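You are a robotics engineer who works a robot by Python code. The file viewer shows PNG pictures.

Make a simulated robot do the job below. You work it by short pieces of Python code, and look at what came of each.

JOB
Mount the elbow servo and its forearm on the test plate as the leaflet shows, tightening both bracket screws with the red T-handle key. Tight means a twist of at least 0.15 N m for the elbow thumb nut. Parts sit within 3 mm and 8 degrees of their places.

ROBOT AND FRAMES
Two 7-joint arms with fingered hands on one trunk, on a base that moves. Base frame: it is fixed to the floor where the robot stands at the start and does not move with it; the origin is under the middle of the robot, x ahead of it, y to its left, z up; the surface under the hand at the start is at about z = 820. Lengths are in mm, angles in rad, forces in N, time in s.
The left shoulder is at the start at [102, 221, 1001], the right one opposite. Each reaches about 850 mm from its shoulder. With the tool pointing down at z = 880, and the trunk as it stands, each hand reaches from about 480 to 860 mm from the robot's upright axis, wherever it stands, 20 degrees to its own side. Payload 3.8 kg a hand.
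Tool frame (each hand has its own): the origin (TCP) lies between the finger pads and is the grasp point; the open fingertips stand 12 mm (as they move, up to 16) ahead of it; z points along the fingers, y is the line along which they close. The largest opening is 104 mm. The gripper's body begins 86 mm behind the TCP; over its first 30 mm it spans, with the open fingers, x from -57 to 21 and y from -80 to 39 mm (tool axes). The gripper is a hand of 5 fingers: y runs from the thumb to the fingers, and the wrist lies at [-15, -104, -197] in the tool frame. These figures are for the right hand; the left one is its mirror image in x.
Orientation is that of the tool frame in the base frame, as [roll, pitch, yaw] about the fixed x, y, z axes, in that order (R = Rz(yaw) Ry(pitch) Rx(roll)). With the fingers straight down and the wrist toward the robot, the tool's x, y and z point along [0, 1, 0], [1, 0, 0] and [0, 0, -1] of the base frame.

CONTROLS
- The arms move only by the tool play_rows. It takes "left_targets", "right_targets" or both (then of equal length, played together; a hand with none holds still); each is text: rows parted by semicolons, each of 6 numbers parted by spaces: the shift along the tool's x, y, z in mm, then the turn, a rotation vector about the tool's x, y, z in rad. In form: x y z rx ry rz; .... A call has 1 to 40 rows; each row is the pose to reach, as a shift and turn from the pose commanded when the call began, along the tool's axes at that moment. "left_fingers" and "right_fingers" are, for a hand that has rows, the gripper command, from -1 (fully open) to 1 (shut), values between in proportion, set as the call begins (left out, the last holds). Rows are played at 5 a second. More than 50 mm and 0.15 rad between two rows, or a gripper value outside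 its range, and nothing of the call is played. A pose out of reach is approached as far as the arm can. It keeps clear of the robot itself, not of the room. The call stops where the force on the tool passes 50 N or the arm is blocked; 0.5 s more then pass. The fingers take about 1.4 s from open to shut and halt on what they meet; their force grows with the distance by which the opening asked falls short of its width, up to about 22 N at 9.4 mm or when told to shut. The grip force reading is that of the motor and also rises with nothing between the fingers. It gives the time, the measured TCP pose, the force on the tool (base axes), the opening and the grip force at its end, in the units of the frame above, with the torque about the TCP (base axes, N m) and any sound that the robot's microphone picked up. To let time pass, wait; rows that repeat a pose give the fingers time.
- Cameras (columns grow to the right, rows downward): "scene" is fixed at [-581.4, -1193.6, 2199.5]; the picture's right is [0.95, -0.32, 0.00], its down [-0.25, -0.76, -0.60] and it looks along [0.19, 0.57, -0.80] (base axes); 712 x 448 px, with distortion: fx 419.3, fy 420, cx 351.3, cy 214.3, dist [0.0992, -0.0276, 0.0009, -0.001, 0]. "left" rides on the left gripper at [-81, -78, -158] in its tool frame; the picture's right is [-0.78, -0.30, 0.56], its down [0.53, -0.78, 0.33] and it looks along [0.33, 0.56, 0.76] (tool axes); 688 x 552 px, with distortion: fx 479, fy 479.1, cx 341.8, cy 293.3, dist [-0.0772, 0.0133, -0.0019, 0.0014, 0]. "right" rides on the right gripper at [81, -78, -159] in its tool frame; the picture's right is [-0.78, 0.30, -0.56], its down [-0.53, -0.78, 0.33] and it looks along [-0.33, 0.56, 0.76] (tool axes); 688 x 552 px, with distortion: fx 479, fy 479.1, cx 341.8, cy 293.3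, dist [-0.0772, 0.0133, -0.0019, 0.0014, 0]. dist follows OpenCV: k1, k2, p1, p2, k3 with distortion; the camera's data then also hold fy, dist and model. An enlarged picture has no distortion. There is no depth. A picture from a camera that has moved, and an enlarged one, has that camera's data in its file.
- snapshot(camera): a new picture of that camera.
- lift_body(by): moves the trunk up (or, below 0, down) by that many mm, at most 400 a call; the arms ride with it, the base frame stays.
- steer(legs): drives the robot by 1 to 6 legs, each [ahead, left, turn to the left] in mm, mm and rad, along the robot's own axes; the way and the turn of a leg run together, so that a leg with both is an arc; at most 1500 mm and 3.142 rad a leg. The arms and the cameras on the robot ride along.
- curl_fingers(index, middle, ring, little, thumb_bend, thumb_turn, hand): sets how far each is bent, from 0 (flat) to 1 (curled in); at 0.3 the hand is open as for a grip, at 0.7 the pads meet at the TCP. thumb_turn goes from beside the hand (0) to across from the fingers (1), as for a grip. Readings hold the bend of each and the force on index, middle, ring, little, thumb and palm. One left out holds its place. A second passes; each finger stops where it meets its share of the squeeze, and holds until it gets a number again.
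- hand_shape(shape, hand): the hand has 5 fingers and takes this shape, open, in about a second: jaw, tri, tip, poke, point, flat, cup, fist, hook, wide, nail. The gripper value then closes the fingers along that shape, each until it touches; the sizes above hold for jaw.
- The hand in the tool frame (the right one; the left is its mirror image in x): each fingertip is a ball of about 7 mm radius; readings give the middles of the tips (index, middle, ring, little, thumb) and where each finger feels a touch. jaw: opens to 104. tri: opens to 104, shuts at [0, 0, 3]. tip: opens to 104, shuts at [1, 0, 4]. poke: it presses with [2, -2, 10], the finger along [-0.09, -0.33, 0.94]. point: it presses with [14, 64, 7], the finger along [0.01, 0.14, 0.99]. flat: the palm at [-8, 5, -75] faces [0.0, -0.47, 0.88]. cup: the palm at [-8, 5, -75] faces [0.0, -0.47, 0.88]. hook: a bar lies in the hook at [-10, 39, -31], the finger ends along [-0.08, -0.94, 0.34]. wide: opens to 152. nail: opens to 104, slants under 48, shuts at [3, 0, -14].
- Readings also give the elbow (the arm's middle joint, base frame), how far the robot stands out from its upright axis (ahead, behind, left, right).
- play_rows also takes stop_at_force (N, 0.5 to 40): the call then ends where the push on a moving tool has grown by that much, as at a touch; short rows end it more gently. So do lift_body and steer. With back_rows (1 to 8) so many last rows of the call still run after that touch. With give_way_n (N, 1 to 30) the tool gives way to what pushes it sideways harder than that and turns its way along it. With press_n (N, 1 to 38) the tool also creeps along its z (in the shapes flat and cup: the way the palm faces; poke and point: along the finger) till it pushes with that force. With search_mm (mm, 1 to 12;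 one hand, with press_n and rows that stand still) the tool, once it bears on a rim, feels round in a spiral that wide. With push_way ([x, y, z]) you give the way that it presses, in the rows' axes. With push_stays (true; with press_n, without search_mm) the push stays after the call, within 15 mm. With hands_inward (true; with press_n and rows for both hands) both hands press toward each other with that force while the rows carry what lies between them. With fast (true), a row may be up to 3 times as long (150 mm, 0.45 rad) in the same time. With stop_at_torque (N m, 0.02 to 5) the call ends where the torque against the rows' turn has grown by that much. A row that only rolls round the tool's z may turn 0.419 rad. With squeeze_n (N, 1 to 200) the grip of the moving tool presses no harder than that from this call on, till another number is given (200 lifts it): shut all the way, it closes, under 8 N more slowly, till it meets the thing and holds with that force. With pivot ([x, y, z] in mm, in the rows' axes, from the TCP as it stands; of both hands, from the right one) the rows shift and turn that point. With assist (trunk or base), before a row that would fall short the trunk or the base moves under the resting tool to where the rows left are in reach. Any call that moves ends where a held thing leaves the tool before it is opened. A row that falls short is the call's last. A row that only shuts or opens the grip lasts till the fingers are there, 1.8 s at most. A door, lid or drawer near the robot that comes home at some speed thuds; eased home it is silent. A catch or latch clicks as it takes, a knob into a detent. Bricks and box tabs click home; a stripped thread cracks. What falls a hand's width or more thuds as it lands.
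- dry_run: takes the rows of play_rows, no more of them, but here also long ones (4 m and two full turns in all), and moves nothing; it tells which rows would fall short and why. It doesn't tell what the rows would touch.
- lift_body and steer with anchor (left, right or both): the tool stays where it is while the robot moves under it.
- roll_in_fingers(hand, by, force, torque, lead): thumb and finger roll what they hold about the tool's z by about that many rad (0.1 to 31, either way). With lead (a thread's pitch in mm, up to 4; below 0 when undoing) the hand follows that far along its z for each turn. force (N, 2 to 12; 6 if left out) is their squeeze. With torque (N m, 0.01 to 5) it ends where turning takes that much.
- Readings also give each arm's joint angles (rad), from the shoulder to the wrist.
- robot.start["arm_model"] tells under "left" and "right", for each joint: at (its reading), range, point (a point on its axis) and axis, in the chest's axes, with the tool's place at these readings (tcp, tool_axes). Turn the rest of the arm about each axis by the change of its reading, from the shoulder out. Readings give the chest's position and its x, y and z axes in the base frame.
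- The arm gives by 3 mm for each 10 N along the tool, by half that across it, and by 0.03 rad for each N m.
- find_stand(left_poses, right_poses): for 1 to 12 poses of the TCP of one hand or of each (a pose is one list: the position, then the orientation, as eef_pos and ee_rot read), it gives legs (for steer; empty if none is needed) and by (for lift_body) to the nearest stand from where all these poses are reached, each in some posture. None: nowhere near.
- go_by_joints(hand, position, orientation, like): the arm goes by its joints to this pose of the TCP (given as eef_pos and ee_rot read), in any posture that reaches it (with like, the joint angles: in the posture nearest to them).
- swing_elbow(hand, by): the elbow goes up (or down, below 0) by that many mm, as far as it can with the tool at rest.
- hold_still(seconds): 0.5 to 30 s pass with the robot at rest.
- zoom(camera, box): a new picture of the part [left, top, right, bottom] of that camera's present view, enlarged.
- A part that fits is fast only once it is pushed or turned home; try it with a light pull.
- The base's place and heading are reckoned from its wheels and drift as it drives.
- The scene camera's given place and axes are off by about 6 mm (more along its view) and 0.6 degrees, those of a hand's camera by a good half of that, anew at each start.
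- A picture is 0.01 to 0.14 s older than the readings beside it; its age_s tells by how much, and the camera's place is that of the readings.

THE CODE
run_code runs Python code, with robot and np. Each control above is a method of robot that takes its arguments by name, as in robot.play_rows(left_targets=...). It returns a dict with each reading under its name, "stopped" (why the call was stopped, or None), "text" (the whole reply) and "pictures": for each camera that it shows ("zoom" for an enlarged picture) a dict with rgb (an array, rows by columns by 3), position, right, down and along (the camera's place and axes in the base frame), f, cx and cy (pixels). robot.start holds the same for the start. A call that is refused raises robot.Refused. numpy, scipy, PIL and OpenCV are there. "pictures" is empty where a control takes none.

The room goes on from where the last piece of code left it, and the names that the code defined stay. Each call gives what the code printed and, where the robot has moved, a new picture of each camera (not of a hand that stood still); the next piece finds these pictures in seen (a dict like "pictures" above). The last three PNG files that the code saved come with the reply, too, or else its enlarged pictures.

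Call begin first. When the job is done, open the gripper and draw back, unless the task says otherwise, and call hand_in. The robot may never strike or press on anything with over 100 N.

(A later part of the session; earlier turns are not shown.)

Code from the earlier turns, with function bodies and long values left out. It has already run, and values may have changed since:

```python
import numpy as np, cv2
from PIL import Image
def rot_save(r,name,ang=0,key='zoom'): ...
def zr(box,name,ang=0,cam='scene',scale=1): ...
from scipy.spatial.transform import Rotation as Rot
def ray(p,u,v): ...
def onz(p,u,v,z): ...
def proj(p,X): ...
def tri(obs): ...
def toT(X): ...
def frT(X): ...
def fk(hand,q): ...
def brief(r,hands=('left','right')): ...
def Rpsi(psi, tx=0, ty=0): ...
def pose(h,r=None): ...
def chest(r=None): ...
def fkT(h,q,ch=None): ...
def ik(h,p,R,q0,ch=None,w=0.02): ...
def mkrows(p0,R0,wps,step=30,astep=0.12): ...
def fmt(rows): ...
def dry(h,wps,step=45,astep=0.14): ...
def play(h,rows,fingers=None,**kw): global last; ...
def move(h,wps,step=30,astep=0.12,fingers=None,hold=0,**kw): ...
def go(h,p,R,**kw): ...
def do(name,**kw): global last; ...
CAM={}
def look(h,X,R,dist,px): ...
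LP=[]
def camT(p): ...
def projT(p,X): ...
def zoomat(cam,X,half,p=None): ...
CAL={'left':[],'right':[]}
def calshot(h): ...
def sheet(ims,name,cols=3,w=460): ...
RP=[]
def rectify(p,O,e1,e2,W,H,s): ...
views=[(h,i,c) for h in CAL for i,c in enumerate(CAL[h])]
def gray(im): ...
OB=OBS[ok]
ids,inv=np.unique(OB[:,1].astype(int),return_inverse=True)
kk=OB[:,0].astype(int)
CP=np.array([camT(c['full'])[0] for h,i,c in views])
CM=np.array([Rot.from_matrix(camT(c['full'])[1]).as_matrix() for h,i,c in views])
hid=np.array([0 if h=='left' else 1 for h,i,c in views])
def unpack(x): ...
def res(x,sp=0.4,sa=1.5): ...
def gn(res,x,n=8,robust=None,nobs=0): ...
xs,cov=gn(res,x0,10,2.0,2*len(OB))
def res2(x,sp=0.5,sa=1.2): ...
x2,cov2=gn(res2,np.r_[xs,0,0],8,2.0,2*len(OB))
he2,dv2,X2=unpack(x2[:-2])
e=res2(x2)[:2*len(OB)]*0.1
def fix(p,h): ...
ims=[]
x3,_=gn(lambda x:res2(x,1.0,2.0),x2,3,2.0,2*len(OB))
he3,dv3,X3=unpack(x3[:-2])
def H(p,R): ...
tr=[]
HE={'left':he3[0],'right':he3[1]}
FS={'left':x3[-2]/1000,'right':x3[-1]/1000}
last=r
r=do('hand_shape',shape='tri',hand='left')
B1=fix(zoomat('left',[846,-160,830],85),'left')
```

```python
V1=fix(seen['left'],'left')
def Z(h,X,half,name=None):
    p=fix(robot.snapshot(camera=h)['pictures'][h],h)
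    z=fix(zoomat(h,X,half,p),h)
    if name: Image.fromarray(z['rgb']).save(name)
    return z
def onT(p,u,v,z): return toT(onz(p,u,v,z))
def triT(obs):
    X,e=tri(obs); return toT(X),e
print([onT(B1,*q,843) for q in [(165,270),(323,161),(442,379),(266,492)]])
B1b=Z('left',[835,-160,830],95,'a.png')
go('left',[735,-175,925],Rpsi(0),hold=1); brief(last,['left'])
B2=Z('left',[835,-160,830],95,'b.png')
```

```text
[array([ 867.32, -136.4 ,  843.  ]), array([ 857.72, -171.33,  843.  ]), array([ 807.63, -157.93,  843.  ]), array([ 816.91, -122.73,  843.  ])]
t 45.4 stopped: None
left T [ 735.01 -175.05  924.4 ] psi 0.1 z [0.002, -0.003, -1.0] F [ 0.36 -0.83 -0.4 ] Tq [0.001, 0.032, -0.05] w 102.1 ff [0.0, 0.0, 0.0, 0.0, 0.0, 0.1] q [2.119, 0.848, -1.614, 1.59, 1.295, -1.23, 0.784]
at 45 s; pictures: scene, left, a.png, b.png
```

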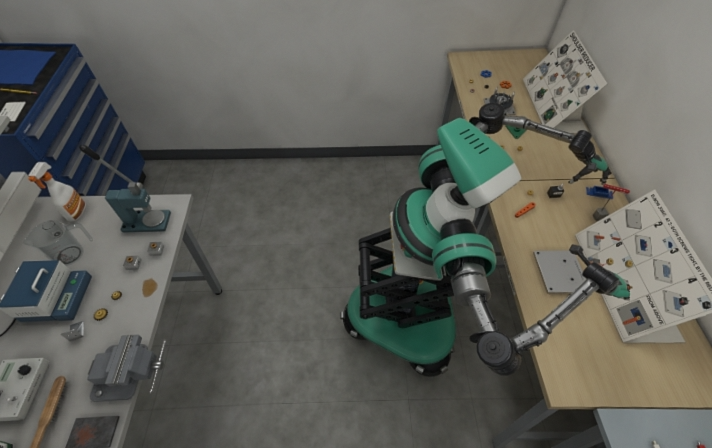

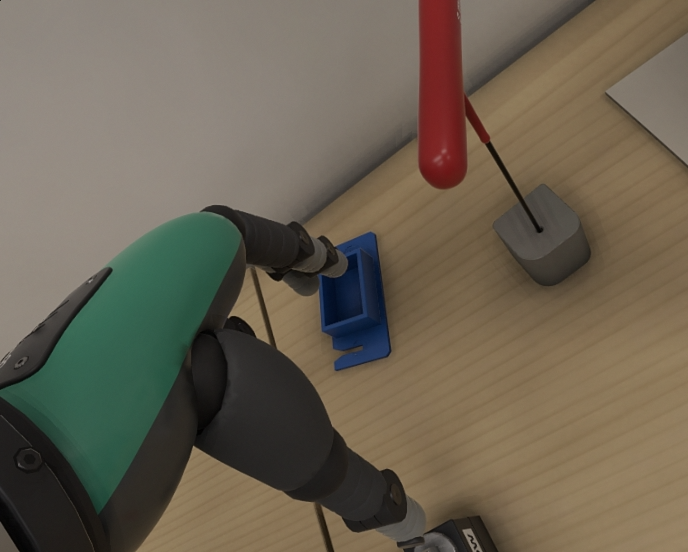

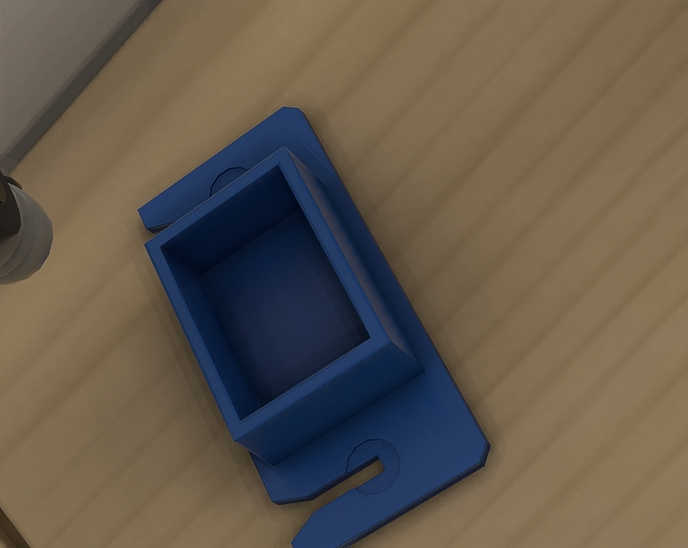

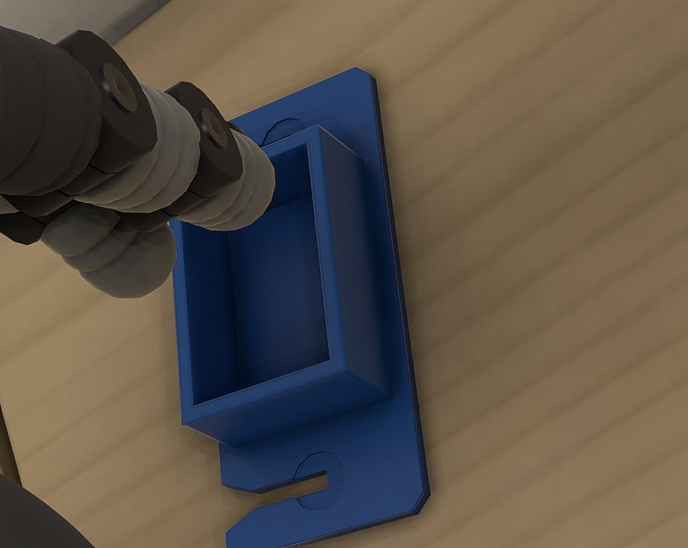

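```python
V2=fix(seen['left'],'left')
for n,a,b in [('rim far-right',(286,146),(317,125)),('rim near-right',(390,340),(347,370)),('rim near-left',(235,440),(182,424)),('inner nr',(370,336),(330,360)),('foot nr',(423,372),(391,396)),('flange',(489,446),(428,489)),('flange far',(284,107),(356,68)),('slot',(378,457),(327,471))]:
    print(n,triT([(B1b,*a),(B2,*b)]))
print('hole',triT([(V1,590,167),(V2,539,230)]),'handle end',triT([(V1,581,59),(V2,443,164)]))
print('wall',onT(V1,345,232,820),onT(V1,540,18,820),onT(V2,490,82,820))
```

```text
rim far-right (array([ 857.54, -171.57,  843.8 ]), [0.3, 0.3])
rim near-right (array([ 808.78, -157.8 ,  841.56]), [0.1, 0.1])
rim near-left (array([ 817.73, -122.69,  842.26]), [0.26, 0.26])
inner nr (array([ 812.09, -155.72,  842.31]), [0.08, 0.08])
foot nr (array([ 809.16, -157.29,  823.82]), [0.48, 0.48])
flange (array([ 789.96, -155.8 ,  820.16]), [0.81, 0.81])
flange far (array([ 879.59, -177.91,  825.05]), [0.13, 0.13])
slot (array([ 803.41, -139.01,  822.64]), [0.36, 0.36])
hole (array([ 784.  , -270.45,  863.21]), [0.18, 0.18]) handle end (array([ 747.67, -252.18,  987.52]), [0.15, 0.15])
wall [ 935.79 -135.81  820.  ] [ 936.53 -375.78  820.  ] [ 935.52 -306.79  820.  ]
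at 45 s; pictures: none, as the robot has not moved
```

```python
Rb=Rpsi(-15.1)
move('left',[([760,-140,940],Rb),([837.7,-147,915],Rb)],fingers=-0.55,hold=1); brief(last,['left']); print(last['left_fingertips'])
z=zr([560,140,640,200],'a.png')
# view from the right camera
c=camT(fix(robot.snapshot(camera='left')['pictures']['left'],'left'))[0]; print(c)
print(projT(robot.snapshot(camera='right')['pictures']['right'],c))
```

```text
t 47.3 stopped: None
left T [ 837.58 -147.6   915.  ] psi -15.2 z [-0.005, 0.0, -1.0] F [ 0.21 -0.35 -0.6 ] Tq [0.016, 0.015, 0.02] w 82.9 ff [0.0, 0.0, 0.0, 0.1, 0.1, 0.0] q [1.995, 0.55, -1.494, 0.871, 1.531, -1.107, 0.049]
[[-8.7, 46.8, 4.3], [9.4, 46.6, 3.9], [23.8, -6.7, -56.5], [37.7, -8.3, -61.8], [0.2, -49.3, 2.8]]
[ 738.44 -204.26 1081.44]
[[ -117.94 -1055.71]]
at 47 s; pictures: scene, left, a.png
```

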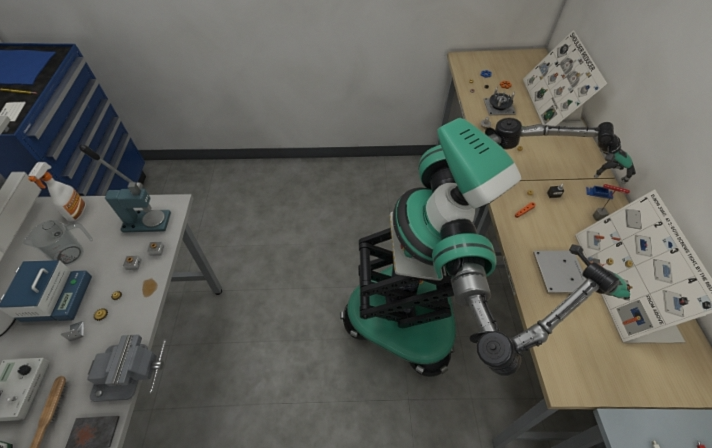

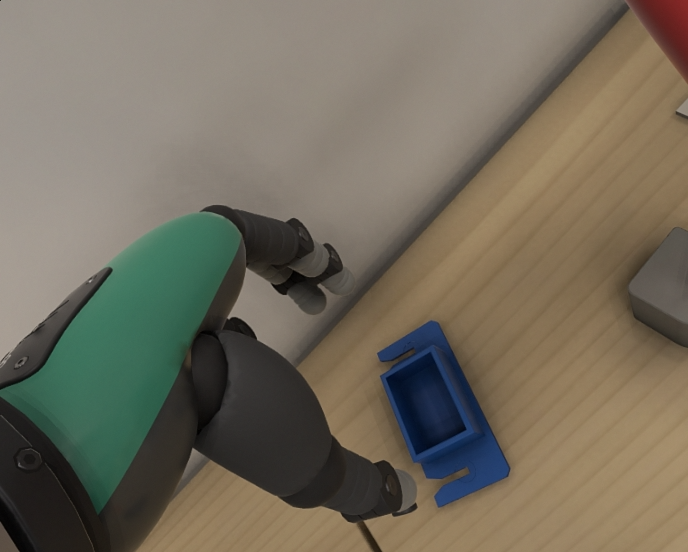

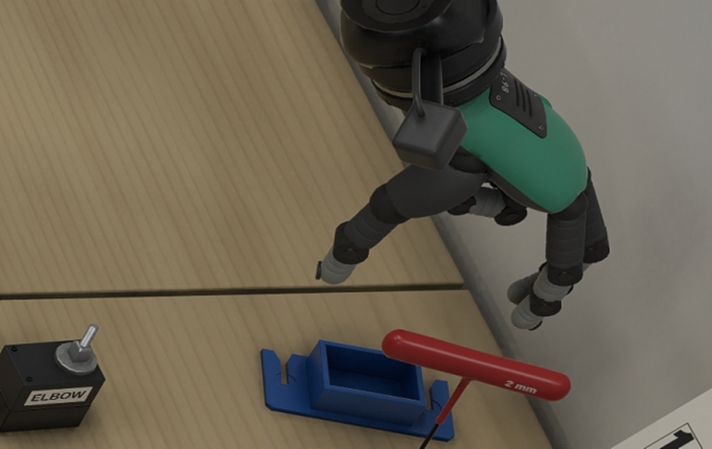

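```python
def fixv(p,k):
    q=dict(p); M=Rot.from_matrix(np.stack([p['right'],p['down'],p['along']],1)).as_matrix(); d=he3[hid[k]]+dv3[k]
    q['position']=p['position']+M@d[:3]; M=M@Rot.from_rotvec(d[3:]/1000).as_matrix()
    q['right'],q['down'],q['along']=M.T; q['f']=p['f']*(1+FS[views[k][0]]); return q
def crop(p,X,half,size=400,gamma=1.0):
    u,v=projT(p,X)[0]; sc=size/(2*half)
    A=np.array([[sc,0,size/2-u*sc],[0,sc,size/2-v*sc]])
    im=cv2.warpAffine(p['rgb'],A,(size,size),flags=cv2.INTER_CUBIC)
    q=dict(p); q['f']=p['f']*sc; q['cx']=p['cx']*sc+A[0,2]; q['cy']=p['cy']*sc+A[1,2]
    q['rgb']=(255*(im/255.)**gamma).astype(np.uint8); return q
CR=[crop(fixv(views[k][2]['zs'][0],k),X,36,400,0.5) for X in ([594,-482.5,841],[594,-556.3,841]) for k in (8,7,16)]
sheet([c['rgb'] for c in CR],'a.png',3,400)
```

```text
at 47 s; pictures: a.png
```

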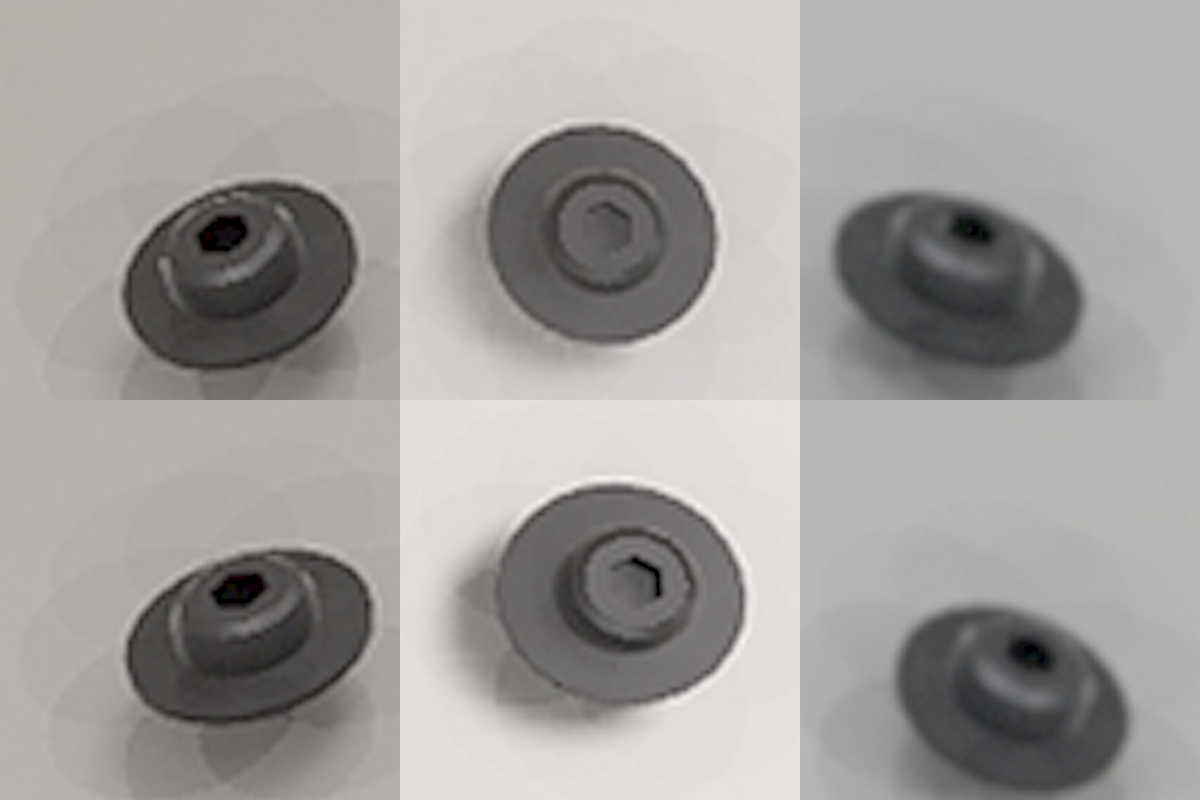

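```python
SL,e=triT([(CR[0],223,233),(CR[1],206,227),(CR[2],171,228)]);print(SL,e)
SR,e=triT([(CR[3],238,189),(CR[4],235,181),(CR[5],231,254)]);print(SR,e)
print(triT([(CR[0],240,274),(CR[1],203,234),(CR[2],159,278)]))
print(triT([(CR[3],250,236),(CR[4],221,194),(CR[5],213,298)]))
print('washer d',228/CR[1]['f']*np.linalg.norm(SL-camT(CR[1])[0]))
```

```text
[ 592.9  -482.32  839.72] [0.03, 0.02, 0.01]
[ 594.17 -558.42  839.67] [0.02, 0.01, 0.02]
(array([ 592.85, -482.33,  837.02]), [0.0, 0.02, 0.02])
(array([ 594.11, -558.48,  836.97]), [0.03, 0.01, 0.02])
washer d 10.987734045718458
at 47 s; pictures: none, as the robot has not moved
```

```python
go('left',[837.7,-147,865],Rb,step=15,stop_at_force=4); brief(last,['left'])
B3=Z('left',[837,-147,835],130,'a.png')
```

```text
short by 2.7 mm 0.2 deg
t 49.7 stopped: None
left T [ 837.69 -145.26  867.1 ] psi -15.0 z [0.003, 0.002, -1.0] F [ 0.23  0.28 -0.4 ] Tq [0.0, 0.0, -0.03] w 82.9 ff [0.0, 0.0, 0.0, 0.0, 0.0, 0.0] q [1.962, 0.595, -1.571, 0.948, 1.541, -1.004, 0.091]
at 50 s; pictures: scene, left, a.png
```

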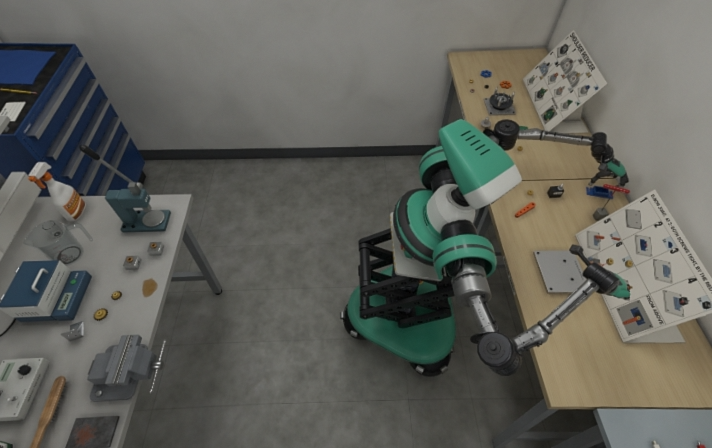

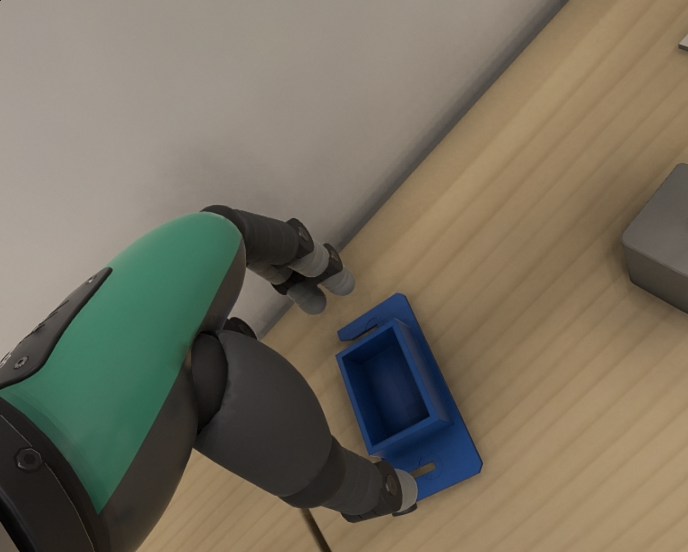

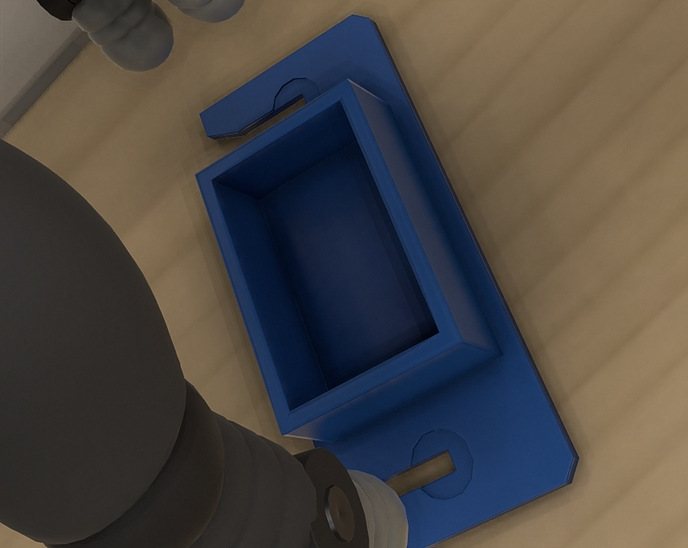

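```python
pts=[onT(B3,*q,842.5) for q in [(196,175),(349,79),(461,341),(282,435)]]; print(pts,np.mean(pts,0))
CMD={h:pose(h) for h in ('left','right')}
def sync(h=None):
    for k in ([h] if h else ['left','right']): CMD[k]=pose(k)
def play(h,rows,fingers=None,blend=0.3,**kw):
    global last
    a={h+'_targets':fmt(rows)}
    if fingers is not None: a[h+'_fingers']=fingers
    r=robot.play_rows(**a,**kw); last=r
    p0,R0=CMD[h]; w=rows[-1]; pp=p0+R0@w[:3]; RR=R0@Rot.from_rotvec(w[3:]).as_matrix()
    pm,Rm=pose(h); F=np.linalg.norm(r[h+'_force'])
    if r['stopped'] or 'press_n' in kw or 'give_way_n' in kw or 'pivot' in kw or (np.linalg.norm(pm-pp)>4 and F<6): CMD[h]=(pm,Rm)
    else:
        b=blend if F<2.5 else 0
        CMD[h]=(pp+(pm-pp)*b,RR@Rot.from_rotvec(Rot.from_matrix(RR.T@Rm).as_rotvec()*b).as_matrix())
    return r
def move(h,wps,step=30,astep=0.12,fingers=None,hold=0,**kw):
    rows=mkrows(*CMD[h],wps,step,astep)
    rows+= [rows[-1]]*hold
    assert len(rows)<=40,len(rows)
    r=play(h,rows,fingers,**kw)
    if r['stopped']: print('STOPPED',r['stopped'])
    return r
def rel(h,d,**kw):
    p,R=CMD[h]; return move(h,[(p+np.array(d,float),R)],**kw)
def grip(h,val,n=3,**kw):
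    return play(h,[np.zeros(6)]*n,val,**kw)
c=np.mean(pts,0)
go('left',[c[0],c[1],840],Rb,step=10,stop_at_force=4); brief(last,['left'])
r=grip('left',1,squeeze_n=15); brief(r,['left']); print(r['left_fingertips'],r['left_gripper_force'])
B4=Z('left',[837,-147,835],150,'a.png')
```

```text
[array([ 868.88, -136.63,  842.5 ]), array([ 859.46, -171.75,  842.5 ]), array([ 809.48, -157.88,  842.5 ]), array([ 818.71, -122.96,  842.5 ])] [ 839.13 -147.31  842.5 ]
short by 2.1 mm 0.2 deg
t 51.2 stopped: None
left T [ 839.21 -148.46  838.2 ] psi -15.0 z [0.003, 0.002, -1.0] F [ 0.24 -0.45  0.4 ] Tq [0.013, -0.007, -0.05] w 82.9 ff [0.0, 0.1, 0.0, 0.0, 0.0, 0.1] q [1.915, 0.593, -1.571, 0.951, 1.52, -0.958, 0.101]
t 53.7 stopped: None
left T [ 839.53 -148.46  838.6 ] psi -15.1 z [0.002, 0.002, -1.0] F [0.16 0.15 0.6 ] Tq [-0.004, -0.022, 0.0] w 43.6 ff [7.0, 8.2, 0.1, 0.0, 14.9, 0.1] q [1.915, 0.592, -1.571, 0.949, 1.522, -0.958, 0.098]
left_mean force [0.0, 0.05, 0.21]
right_mean force [0.07, 0.17, 0.14]
[[-9.3, 25.2, 3.0], [7.9, 24.7, 4.4], [23.8, -7.3, -61.6], [36.3, -7.8, -66.2], [-0.1, -37.1, 2.5]] 14.8
at 54 s; pictures: scene, left, a.png
```

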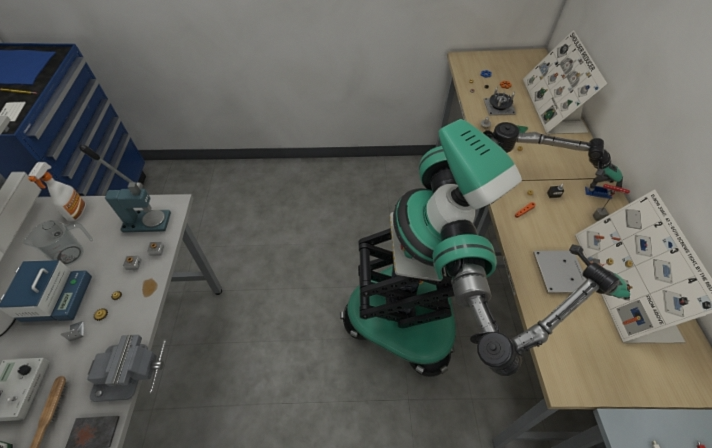

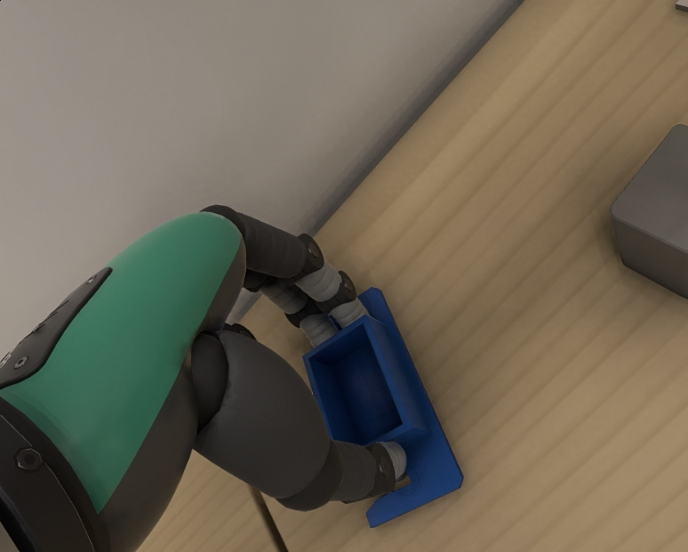

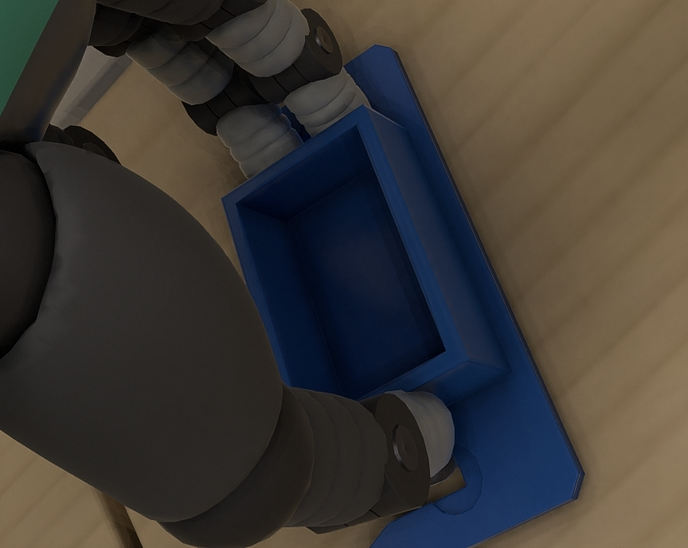

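```python
p,R=CMD['left']
pts=[onT(B4,*q,842.5) for q in [(222,198),(362,106),(467,358)]]; print(pts)
move('left',[(p+[0,0,20],R),(p+[0,0,90],R),([720,-140,950],R)],step=15); brief(last,['left'])
p,R=pose('left')
B5=Z('left',p+[0,0,-5],150,'a.png')
```

```text
[array([ 863.94, -136.69,  842.5 ]), array([ 854.94, -171.08,  842.5 ]), array([ 804.91, -158.43,  842.5 ])]
STOPPED stopped in row 11 (left hand): the held thing left the tool; the commanded pose is now the measured one
t 56.3 stopped: stopped in row 11 (left hand): the held thing left the tool; the commanded pose is now the measured one
left T [ 813.22 -146.71  932.7 ] psi -15.1 z [0.003, 0.003, -1.0] F [-0.73 -0.02 -0.2 ] Tq [-0.048, -0.015, 0.0] w 15.1 ff [0.0, 0.0, 0.0, 0.1, 0.0, 0.0] q [2.049, 0.66, -1.538, 1.066, 1.531, -1.121, 0.148]
at 57 s; pictures: scene, left, a.png
```

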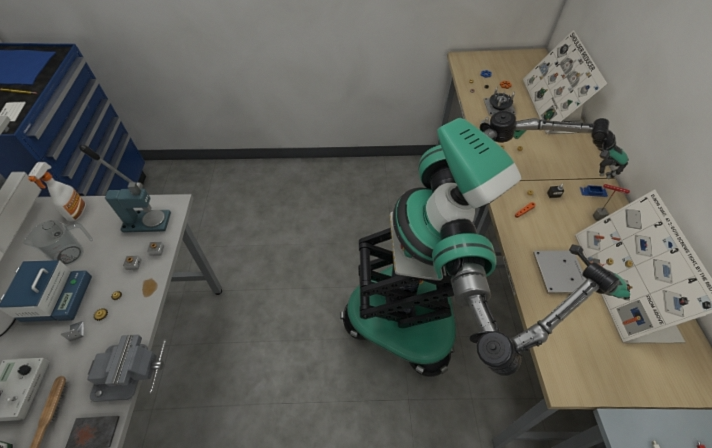

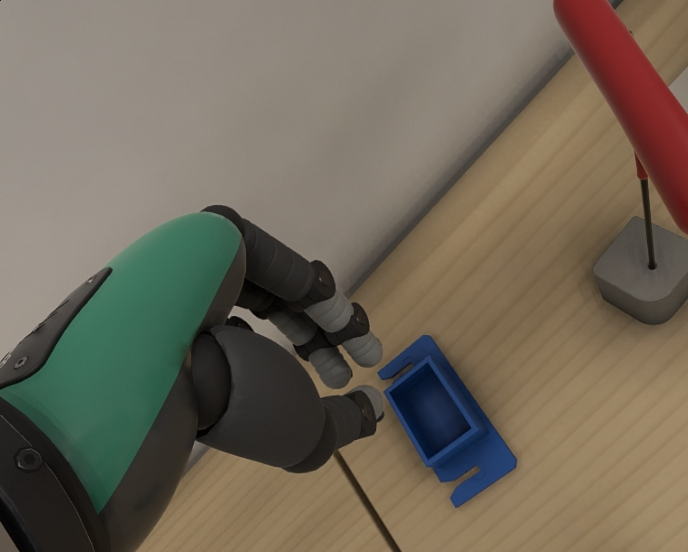

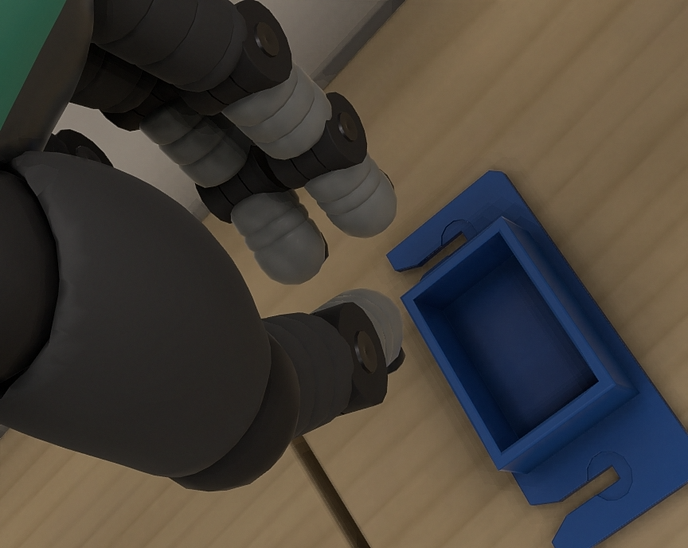

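```python
print(last['text'])
pts=[onT(B5,*q,842.5) for q in [(402,297),(501,216),(615,383),(499,469)]]; print(pts,np.mean(pts,0))
d=pts[0]-pts[3]+pts[1]-pts[2]; print(np.degrees(np.arctan2(d[1],d[0])))
```

```text
time_s: 56.3
left_eef_pos: [732.8, -381.9, 932.7]
left_ee_rot: [3.14, -0.004, 1.005]
left_force: [-0.7, 0.2, -0.2]
left_wrist_torque: [-0.05, 0.0, 0.0]
left_grip_width: 15.1
left_gripper_force: 0.1
left_shape: tri
left_bend: [0.65, 0.66, 0.95, 0.96, 0.62, 1.0]
left_finger forces: [0.0, 0.0, 0.0, 0.1, 0.0, 0.0]
left_fingertips: [[-9.2, 13.2, 4.1], [9.1, 12.1, 4.1], [25.3, -7.2, -55.6], [36.1, -8.3, -61.8], [-0.1, -18.9, 2.9]]
left_joint angles: [2.049, 0.66, -1.538, 1.066, 1.531, -1.121, 0.148]
left_elbow: [385.8, -127.9, 1066.1]
right_eef_pos: [318.2, -831.4, 1000.2]
right_ee_rot: [-3.137, -0.005, 1.624]
right_force: [-0.2, 0.5, 0.1]
right_wrist_torque: [0.02, 0.03, 0.0]
right_grip_width: 103.8
right_gripper_force: 0.0
right_shape: jaw
right_bend: [0.3, 0.3, 0.3, 0.3, 0.3, 0.97]
right_finger forces: [0.0, 0.0, 0.0, 0.0, 0.1, 0.1]
right_fingertips: [[5.2, 57.8, 3.3], [-10.8, 58.3, 4.4], [-28.2, 58.9, 0.7], [-43.5, 57.6, -19.1], [0.0, -59.1, 1.7]]
right_joint angles: [-0.052, 1.618, 0.895, 2.082, 1.737, -1.389, 0.253]
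right_elbow: [-71.5, -920.0, 1047.0]
left joints allow a turn about the tool's z of: [0.698, -1.571]
trunk travel left (down, up): [-117.0, 340.0]
robot x, y, heading: [-48.2, -395.1, -0.291]
stands out: [798.0, 382.0, 440.0, 578.0]
chest position: [9.2, -410.5, 1033.7]
chest axes: [[0.9155, -0.2712, -0.2971], [0.2841, 0.9588, 0.0003], [0.2848, -0.0846, 0.9549]]
stopped in row 11 (left hand): the held thing left the tool; the commanded pose is now the measured one
[array([ 844.39, -126.67,  842.5 ]), array([ 841.11, -162.11,  842.5 ]), array([ 789.6 , -156.92,  842.5 ]), array([ 792.97, -121.07,  842.5 ])] [ 817.02 -141.69  842.5 ]
-5.987475292426735
at 57 s; pictures: none, as the robot has not moved
```

```python
def fing(h,r=None):
    r=r or last
    print(h,'w',r[h+'_grip_width'],'gf',r[h+'_gripper_force'],'ff',r[h+'_finger forces'],'tips',[r[h+'_fingertips'][i] for i in (0,1,2,4)],'F',toT(r.get(h+'_mean force',r[h+'_force'])), {k:v for k,v in r.items() if 'touch' in k or 'sound' in k})
Rb=Rpsi(-6)
move('left',[([817,-141.7,880],Rb)],fingers=-0.5,hold=3,step=15,squeeze_n=200); fing('left')
B6=Z('left',[817,-142,835],130,'a.png')
```

```text
left w 77.8 gf 0.1 ff [0.1, 0.1, 0.0, 0.0, 0.0, 0.0] tips [[-9.4, 46.3, 4.2], [9.3, 45.5, 4.0], [24.7, -6.7, -54.9], [0.0, -47.6, 2.9]] F [-0.27 -0.1   0.09] {}
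at 58 s; pictures: scene, left, a.png
```

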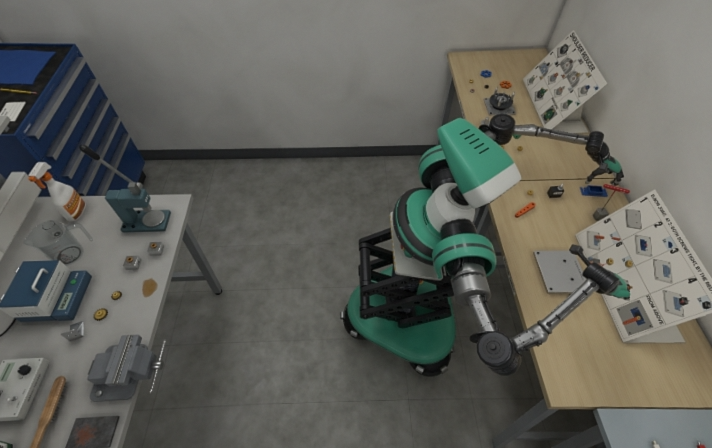

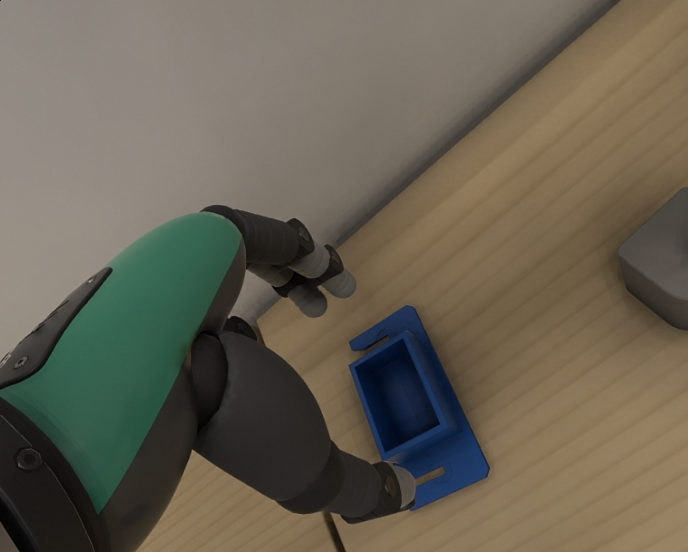

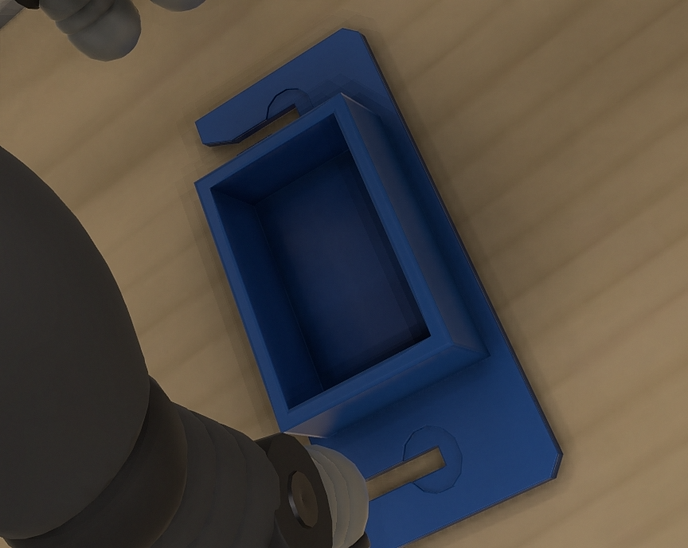

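```python
pts=[onT(B6,*q,842.5) for q in [(195,184),(341,93),(451,343),(283,433)]]; c=np.mean(pts,0); print(c)
d=pts[0]-pts[3]+pts[1]-pts[2]; print(np.degrees(np.arctan2(d[1],d[0])))
R=Rpsi(20,-25,0); p=look('right',[817,-142,835],R,400,(200,150)); q,e=ik('right',p,R,np.array(last['right_joint angles'])); print(p,e,q,fkT('right',q)[2][3:6],p+R@CAM['right'][0])
```

```text
[ 818.78 -140.73  842.5 ]
-6.074613578582769
[ 640.54 -315.41  890.13] 0.16395338682176563 [-1.15  2.57  1.46  2.09  0.55 -1.12  1.47] [array([ 432.1 , -738.64, 1049.07]), array([ 467.44, -635.69, 1041.92]), array([ 479.88, -413.87, 1022.51])] [ 483.02 -285.51 1001.92]
at 58 s; pictures: none, as the robot has not moved
```

```python
R=Rpsi(35,-20,0); p=look('right',[817,-142,835],R,520,(200,130)); q,e=ik('right',p,R,np.array(last['right_joint angles'])); print(p,e,q,fkT('right',q)[2][3:6],p+R@CAM['right'][0])
if e<0.01 and p[2]>900 and p[0]<620:
    sync('right'); go('right',p,R)
go('left',[c[0],c[1],836.5],Rb,step=10,stop_at_force=3); brief(last)
r=grip('left',-0.1); fing('left')
Z('right',[817,-142,845],55,'a.png'); Z('left',[817,-142,835],150,'b.png');
```

```text
[ 614.39 -429.23  954.6 ] 9.582595091942079e-06 [-0.56  2.21  1.09  2.2   1.19 -0.67  0.98] [array([ 330.67, -824.08, 1139.08]), array([ 398.22, -738.51, 1135.68]), array([ 487.33, -536.49, 1104.28])] [ 462.91 -435.23 1077.98]
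t 62.9 stopped: None
left T [ 819.12 -141.1   837.4 ] psi -6.1 z [-0.0, 0.003, -1.0] F [-0.02 -0.95 -0.5 ] Tq [0.015, -0.016, -0.01] w 77.9 ff [0.0, 0.0, 0.1, 0.1, 0.0, 0.0] q [1.909, 0.682, -1.592, 1.14, 1.351, -0.981, 0.408]
right T [ 615.07 -428.58  954.  ] psi 35.0 z [0.284, 0.202, -0.937] F [ 0.72 -0.3   0.  ] Tq [0.01, 0.003, -0.03] w 103.9 ff [0.1, 0.1, 0.0, 0.0, 0.0, 0.0] q [-0.394, 2.276, 0.911, 2.204, 1.185, -0.559, 1.063]
left w 57.7 gf 0.1 ff [0.1, 0.1, 0.0, 0.0, 0.0, 0.0] tips [[-8.3, 36.6, 3.2], [8.4, 36.1, 3.9], [24.7, -6.7, -54.9], [0.1, -36.9, 3.2]] F [-0.08 -0.05 -0.09] {}
at 64 s; pictures: scene, right, left, a.png, b.png
```

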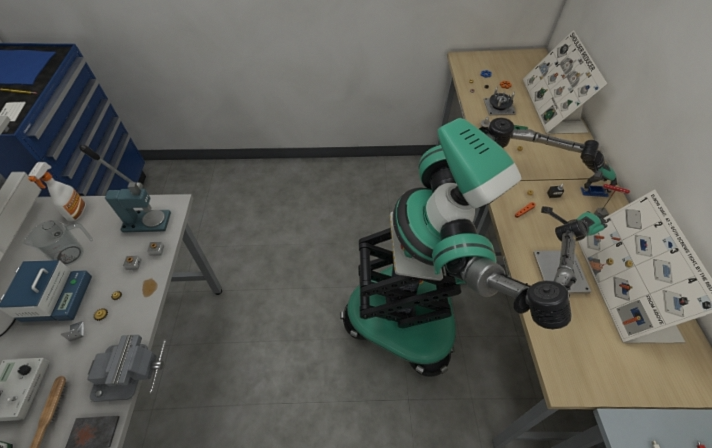

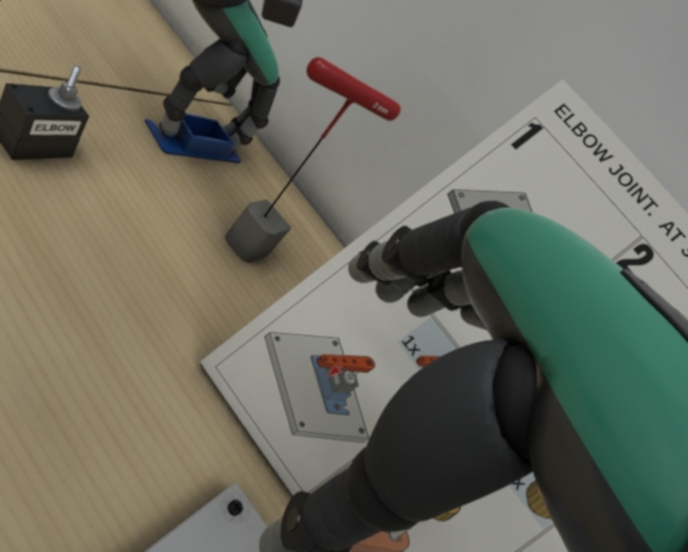

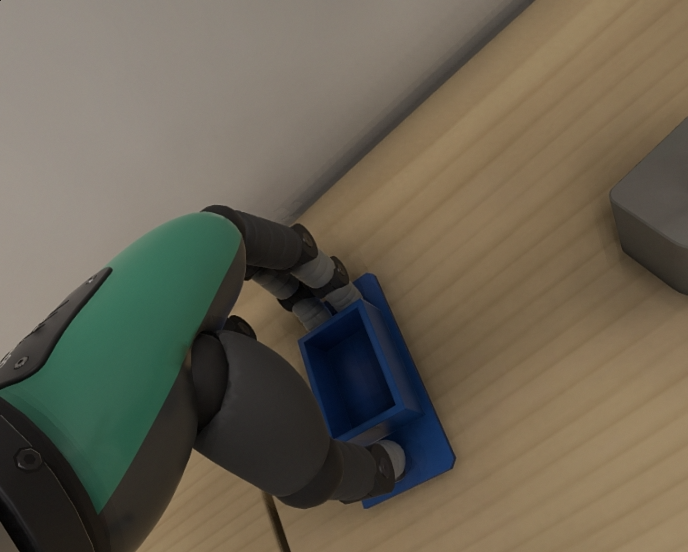

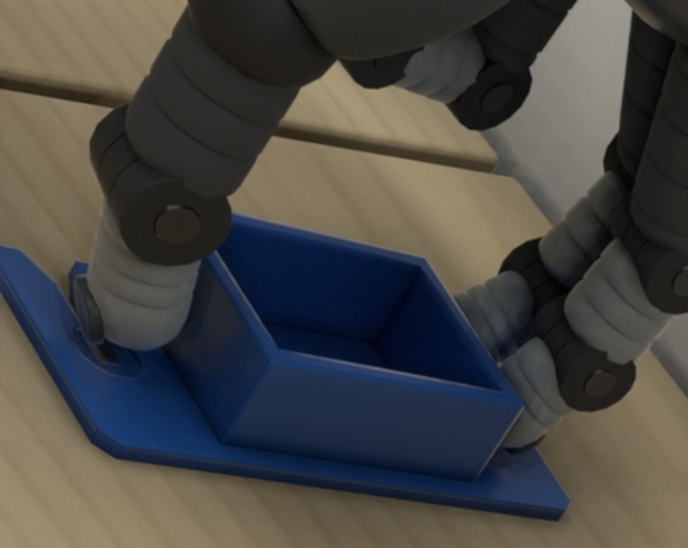

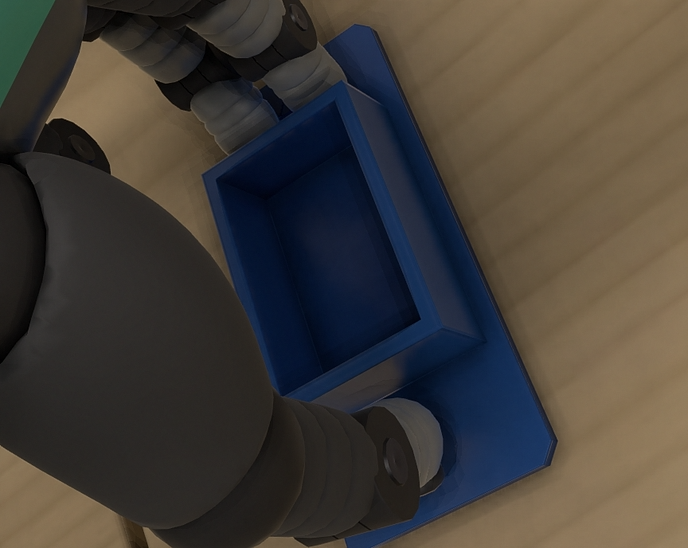

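```python
ims=[]
for val in (0.02,0.09,0.16):
    r=grip('left',val); fing('left'); ims.append(Z('right',[817,-142,845],55)['rgb'])
r=do('hold_still',seconds=2); fing('left'); ims.append(Z('right',[817,-142,845],55)['rgb'])
sheet(ims,'a.png',2,600)
```

```text
left w 50.5 gf 0.0 ff [0.8, 0.8, 0.0, 0.0, 1.3, 0.0] tips [[-9.8, 33.3, 3.8], [8.8, 32.5, 3.9], [24.8, -5.7, -59.1], [-0.1, -33.2, 3.5]] F [0.17 0.06 0.08] {'left_touch': [[-9.3, 27.3, 4.5], [8.7, 26.8, 4.6], None, None, [-0.7, -26.3, 2.8]]}
left w 47.9 gf 3.0 ff [2.4, 2.5, 0.0, 0.0, 4.8, 0.1] tips [[-9.0, 31.6, 4.1], [9.7, 31.8, 4.5], [24.9, -6.1, -62.9], [-0.3, -31.8, 2.9]] F [ 0.26 -0.16  0.08] {'left_touch': [[-9.3, 27.1, 3.8], [9.1, 26.5, 3.8], None, None, [-0.3, -26.2, 2.8]]}
left w 47.3 gf 8.9 ff [4.6, 4.6, 0.0, 0.1, 9.1, 0.0] tips [[-9.0, 31.6, 4.1], [9.7, 31.8, 4.5], [25.5, -3.8, -65.5], [0.5, -31.3, 2.9]] F [ 0.13 -0.17  0.24] {'left_touch': [[-9.0, 27.5, 4.6], [8.8, 26.9, 3.5], None, None, [-0.5, -25.2, 2.1]]}
left w 47.3 gf 9.3 ff [4.5, 4.3, 0.0, 0.0, 8.9, 0.1] tips [[-9.0, 31.6, 4.1], [7.9, 31.6, 4.0], [25.5, -3.8, -65.5], [0.5, -31.3, 2.9]] F [0.05 0.09 0.12] {'left_touch': [[-9.0, 27.4, 4.2], [8.6, 26.5, 3.7], None, None, [0.0, -26.4, 3.1]]}
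at 70 s; pictures: scene, left, a.png
```

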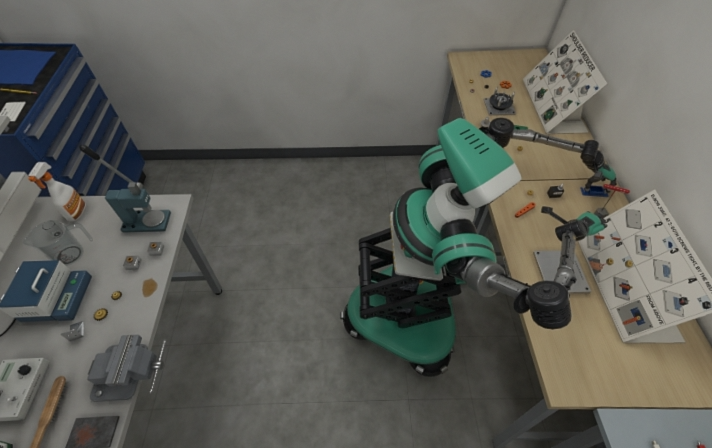

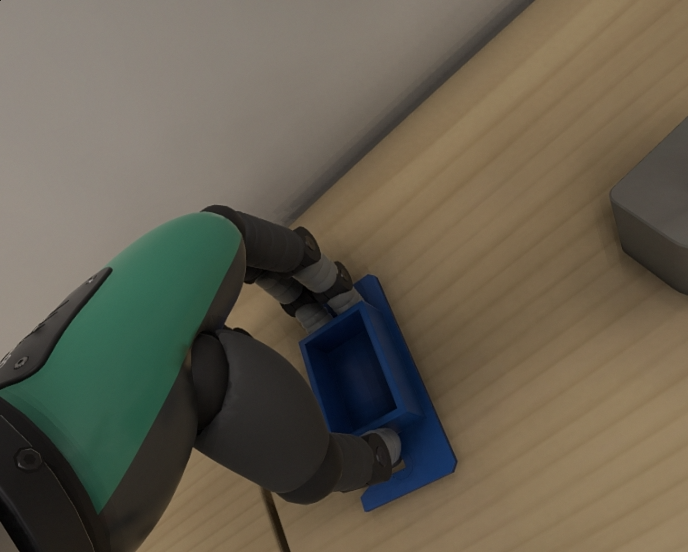

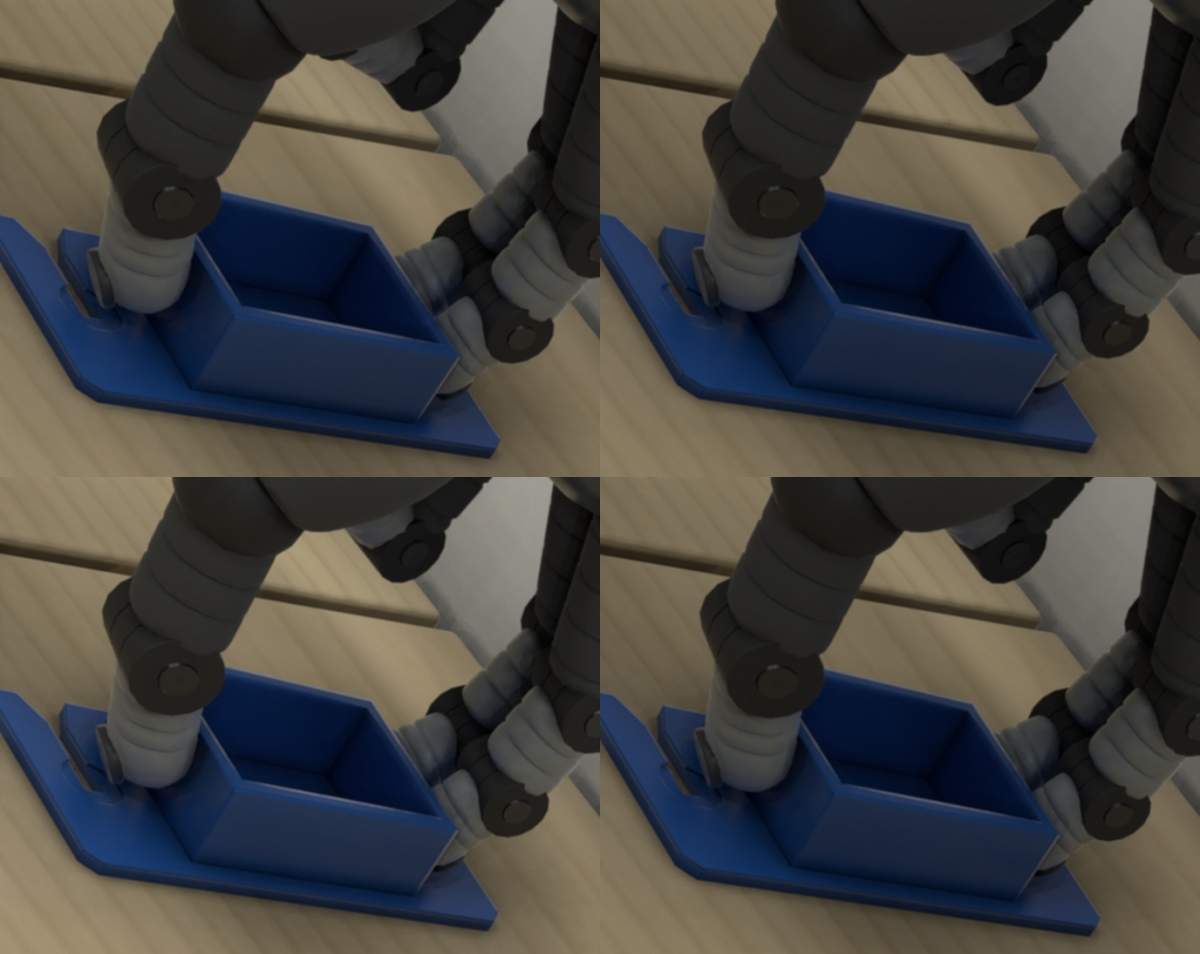

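```python
ims=[]
rel('left',[0,0,5],step=3); fing('left'); ims.append(Z('right',[817,-142,845],55)['rgb'])
for i in range(3):
    r=do('hold_still',seconds=3); fing('left'); ims.append(Z('right',[817,-142,845],55)['rgb'])
sheet(ims,'a.png',2,600)
```

```text
left w 47.3 gf 8.5 ff [4.5, 4.3, 0.0, 0.1, 8.8, 0.0] tips [[-9.0, 31.6, 4.1], [7.9, 31.6, 4.0], [25.5, -3.8, -65.5], [0.5, -31.3, 2.9]] F [-0.15  0.16 -1.  ] {'left_touch': [[-9.4, 27.1, 4.0], [8.8, 27.1, 3.8], None, None, [-0.1, -26.4, 3.1]]}
left w 47.3 gf 9.4 ff [4.5, 4.3, 0.1, 0.0, 8.8, 0.0] tips [[-9.0, 31.6, 4.1], [7.9, 31.6, 4.0], [25.5, -3.8, -65.5], [0.5, -31.3, 2.9]] F [ 0.06 -0.18 -0.79] {'left_touch': [[-9.4, 27.2, 4.1], [7.7, 27.1, 4.2], None, None, [-0.8, -25.7, 2.5]]}
left w 47.8 gf 10.2 ff [4.3, 3.7, 0.1, 0.1, 8.0, 0.1] tips [[-9.0, 31.6, 4.1], [9.5, 32.3, 3.4], [25.5, -3.8, -65.5], [-0.8, -31.0, 2.6]] F [-0.06  0.18 -0.59] {'left_touch': [[-9.1, 26.8, 3.5], [9.3, 27.4, 4.0], None, None, [-0.9, -26.1, 3.0]]}
left w 47.8 gf 10.6 ff [4.4, 4.5, 0.0, 0.0, 9.0, 0.1] tips [[-9.0, 31.6, 4.1], [9.5, 32.3, 3.4], [25.5, -3.8, -65.5], [0.2, -32.5, 3.4]] F [ 0.12  0.02 -0.56] {'left_touch': [[-9.3, 26.2, 4.0], [9.1, 26.9, 4.2], None, None, [0.2, -26.6, 3.5]]}
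at 80 s; pictures: scene, left, a.png
```

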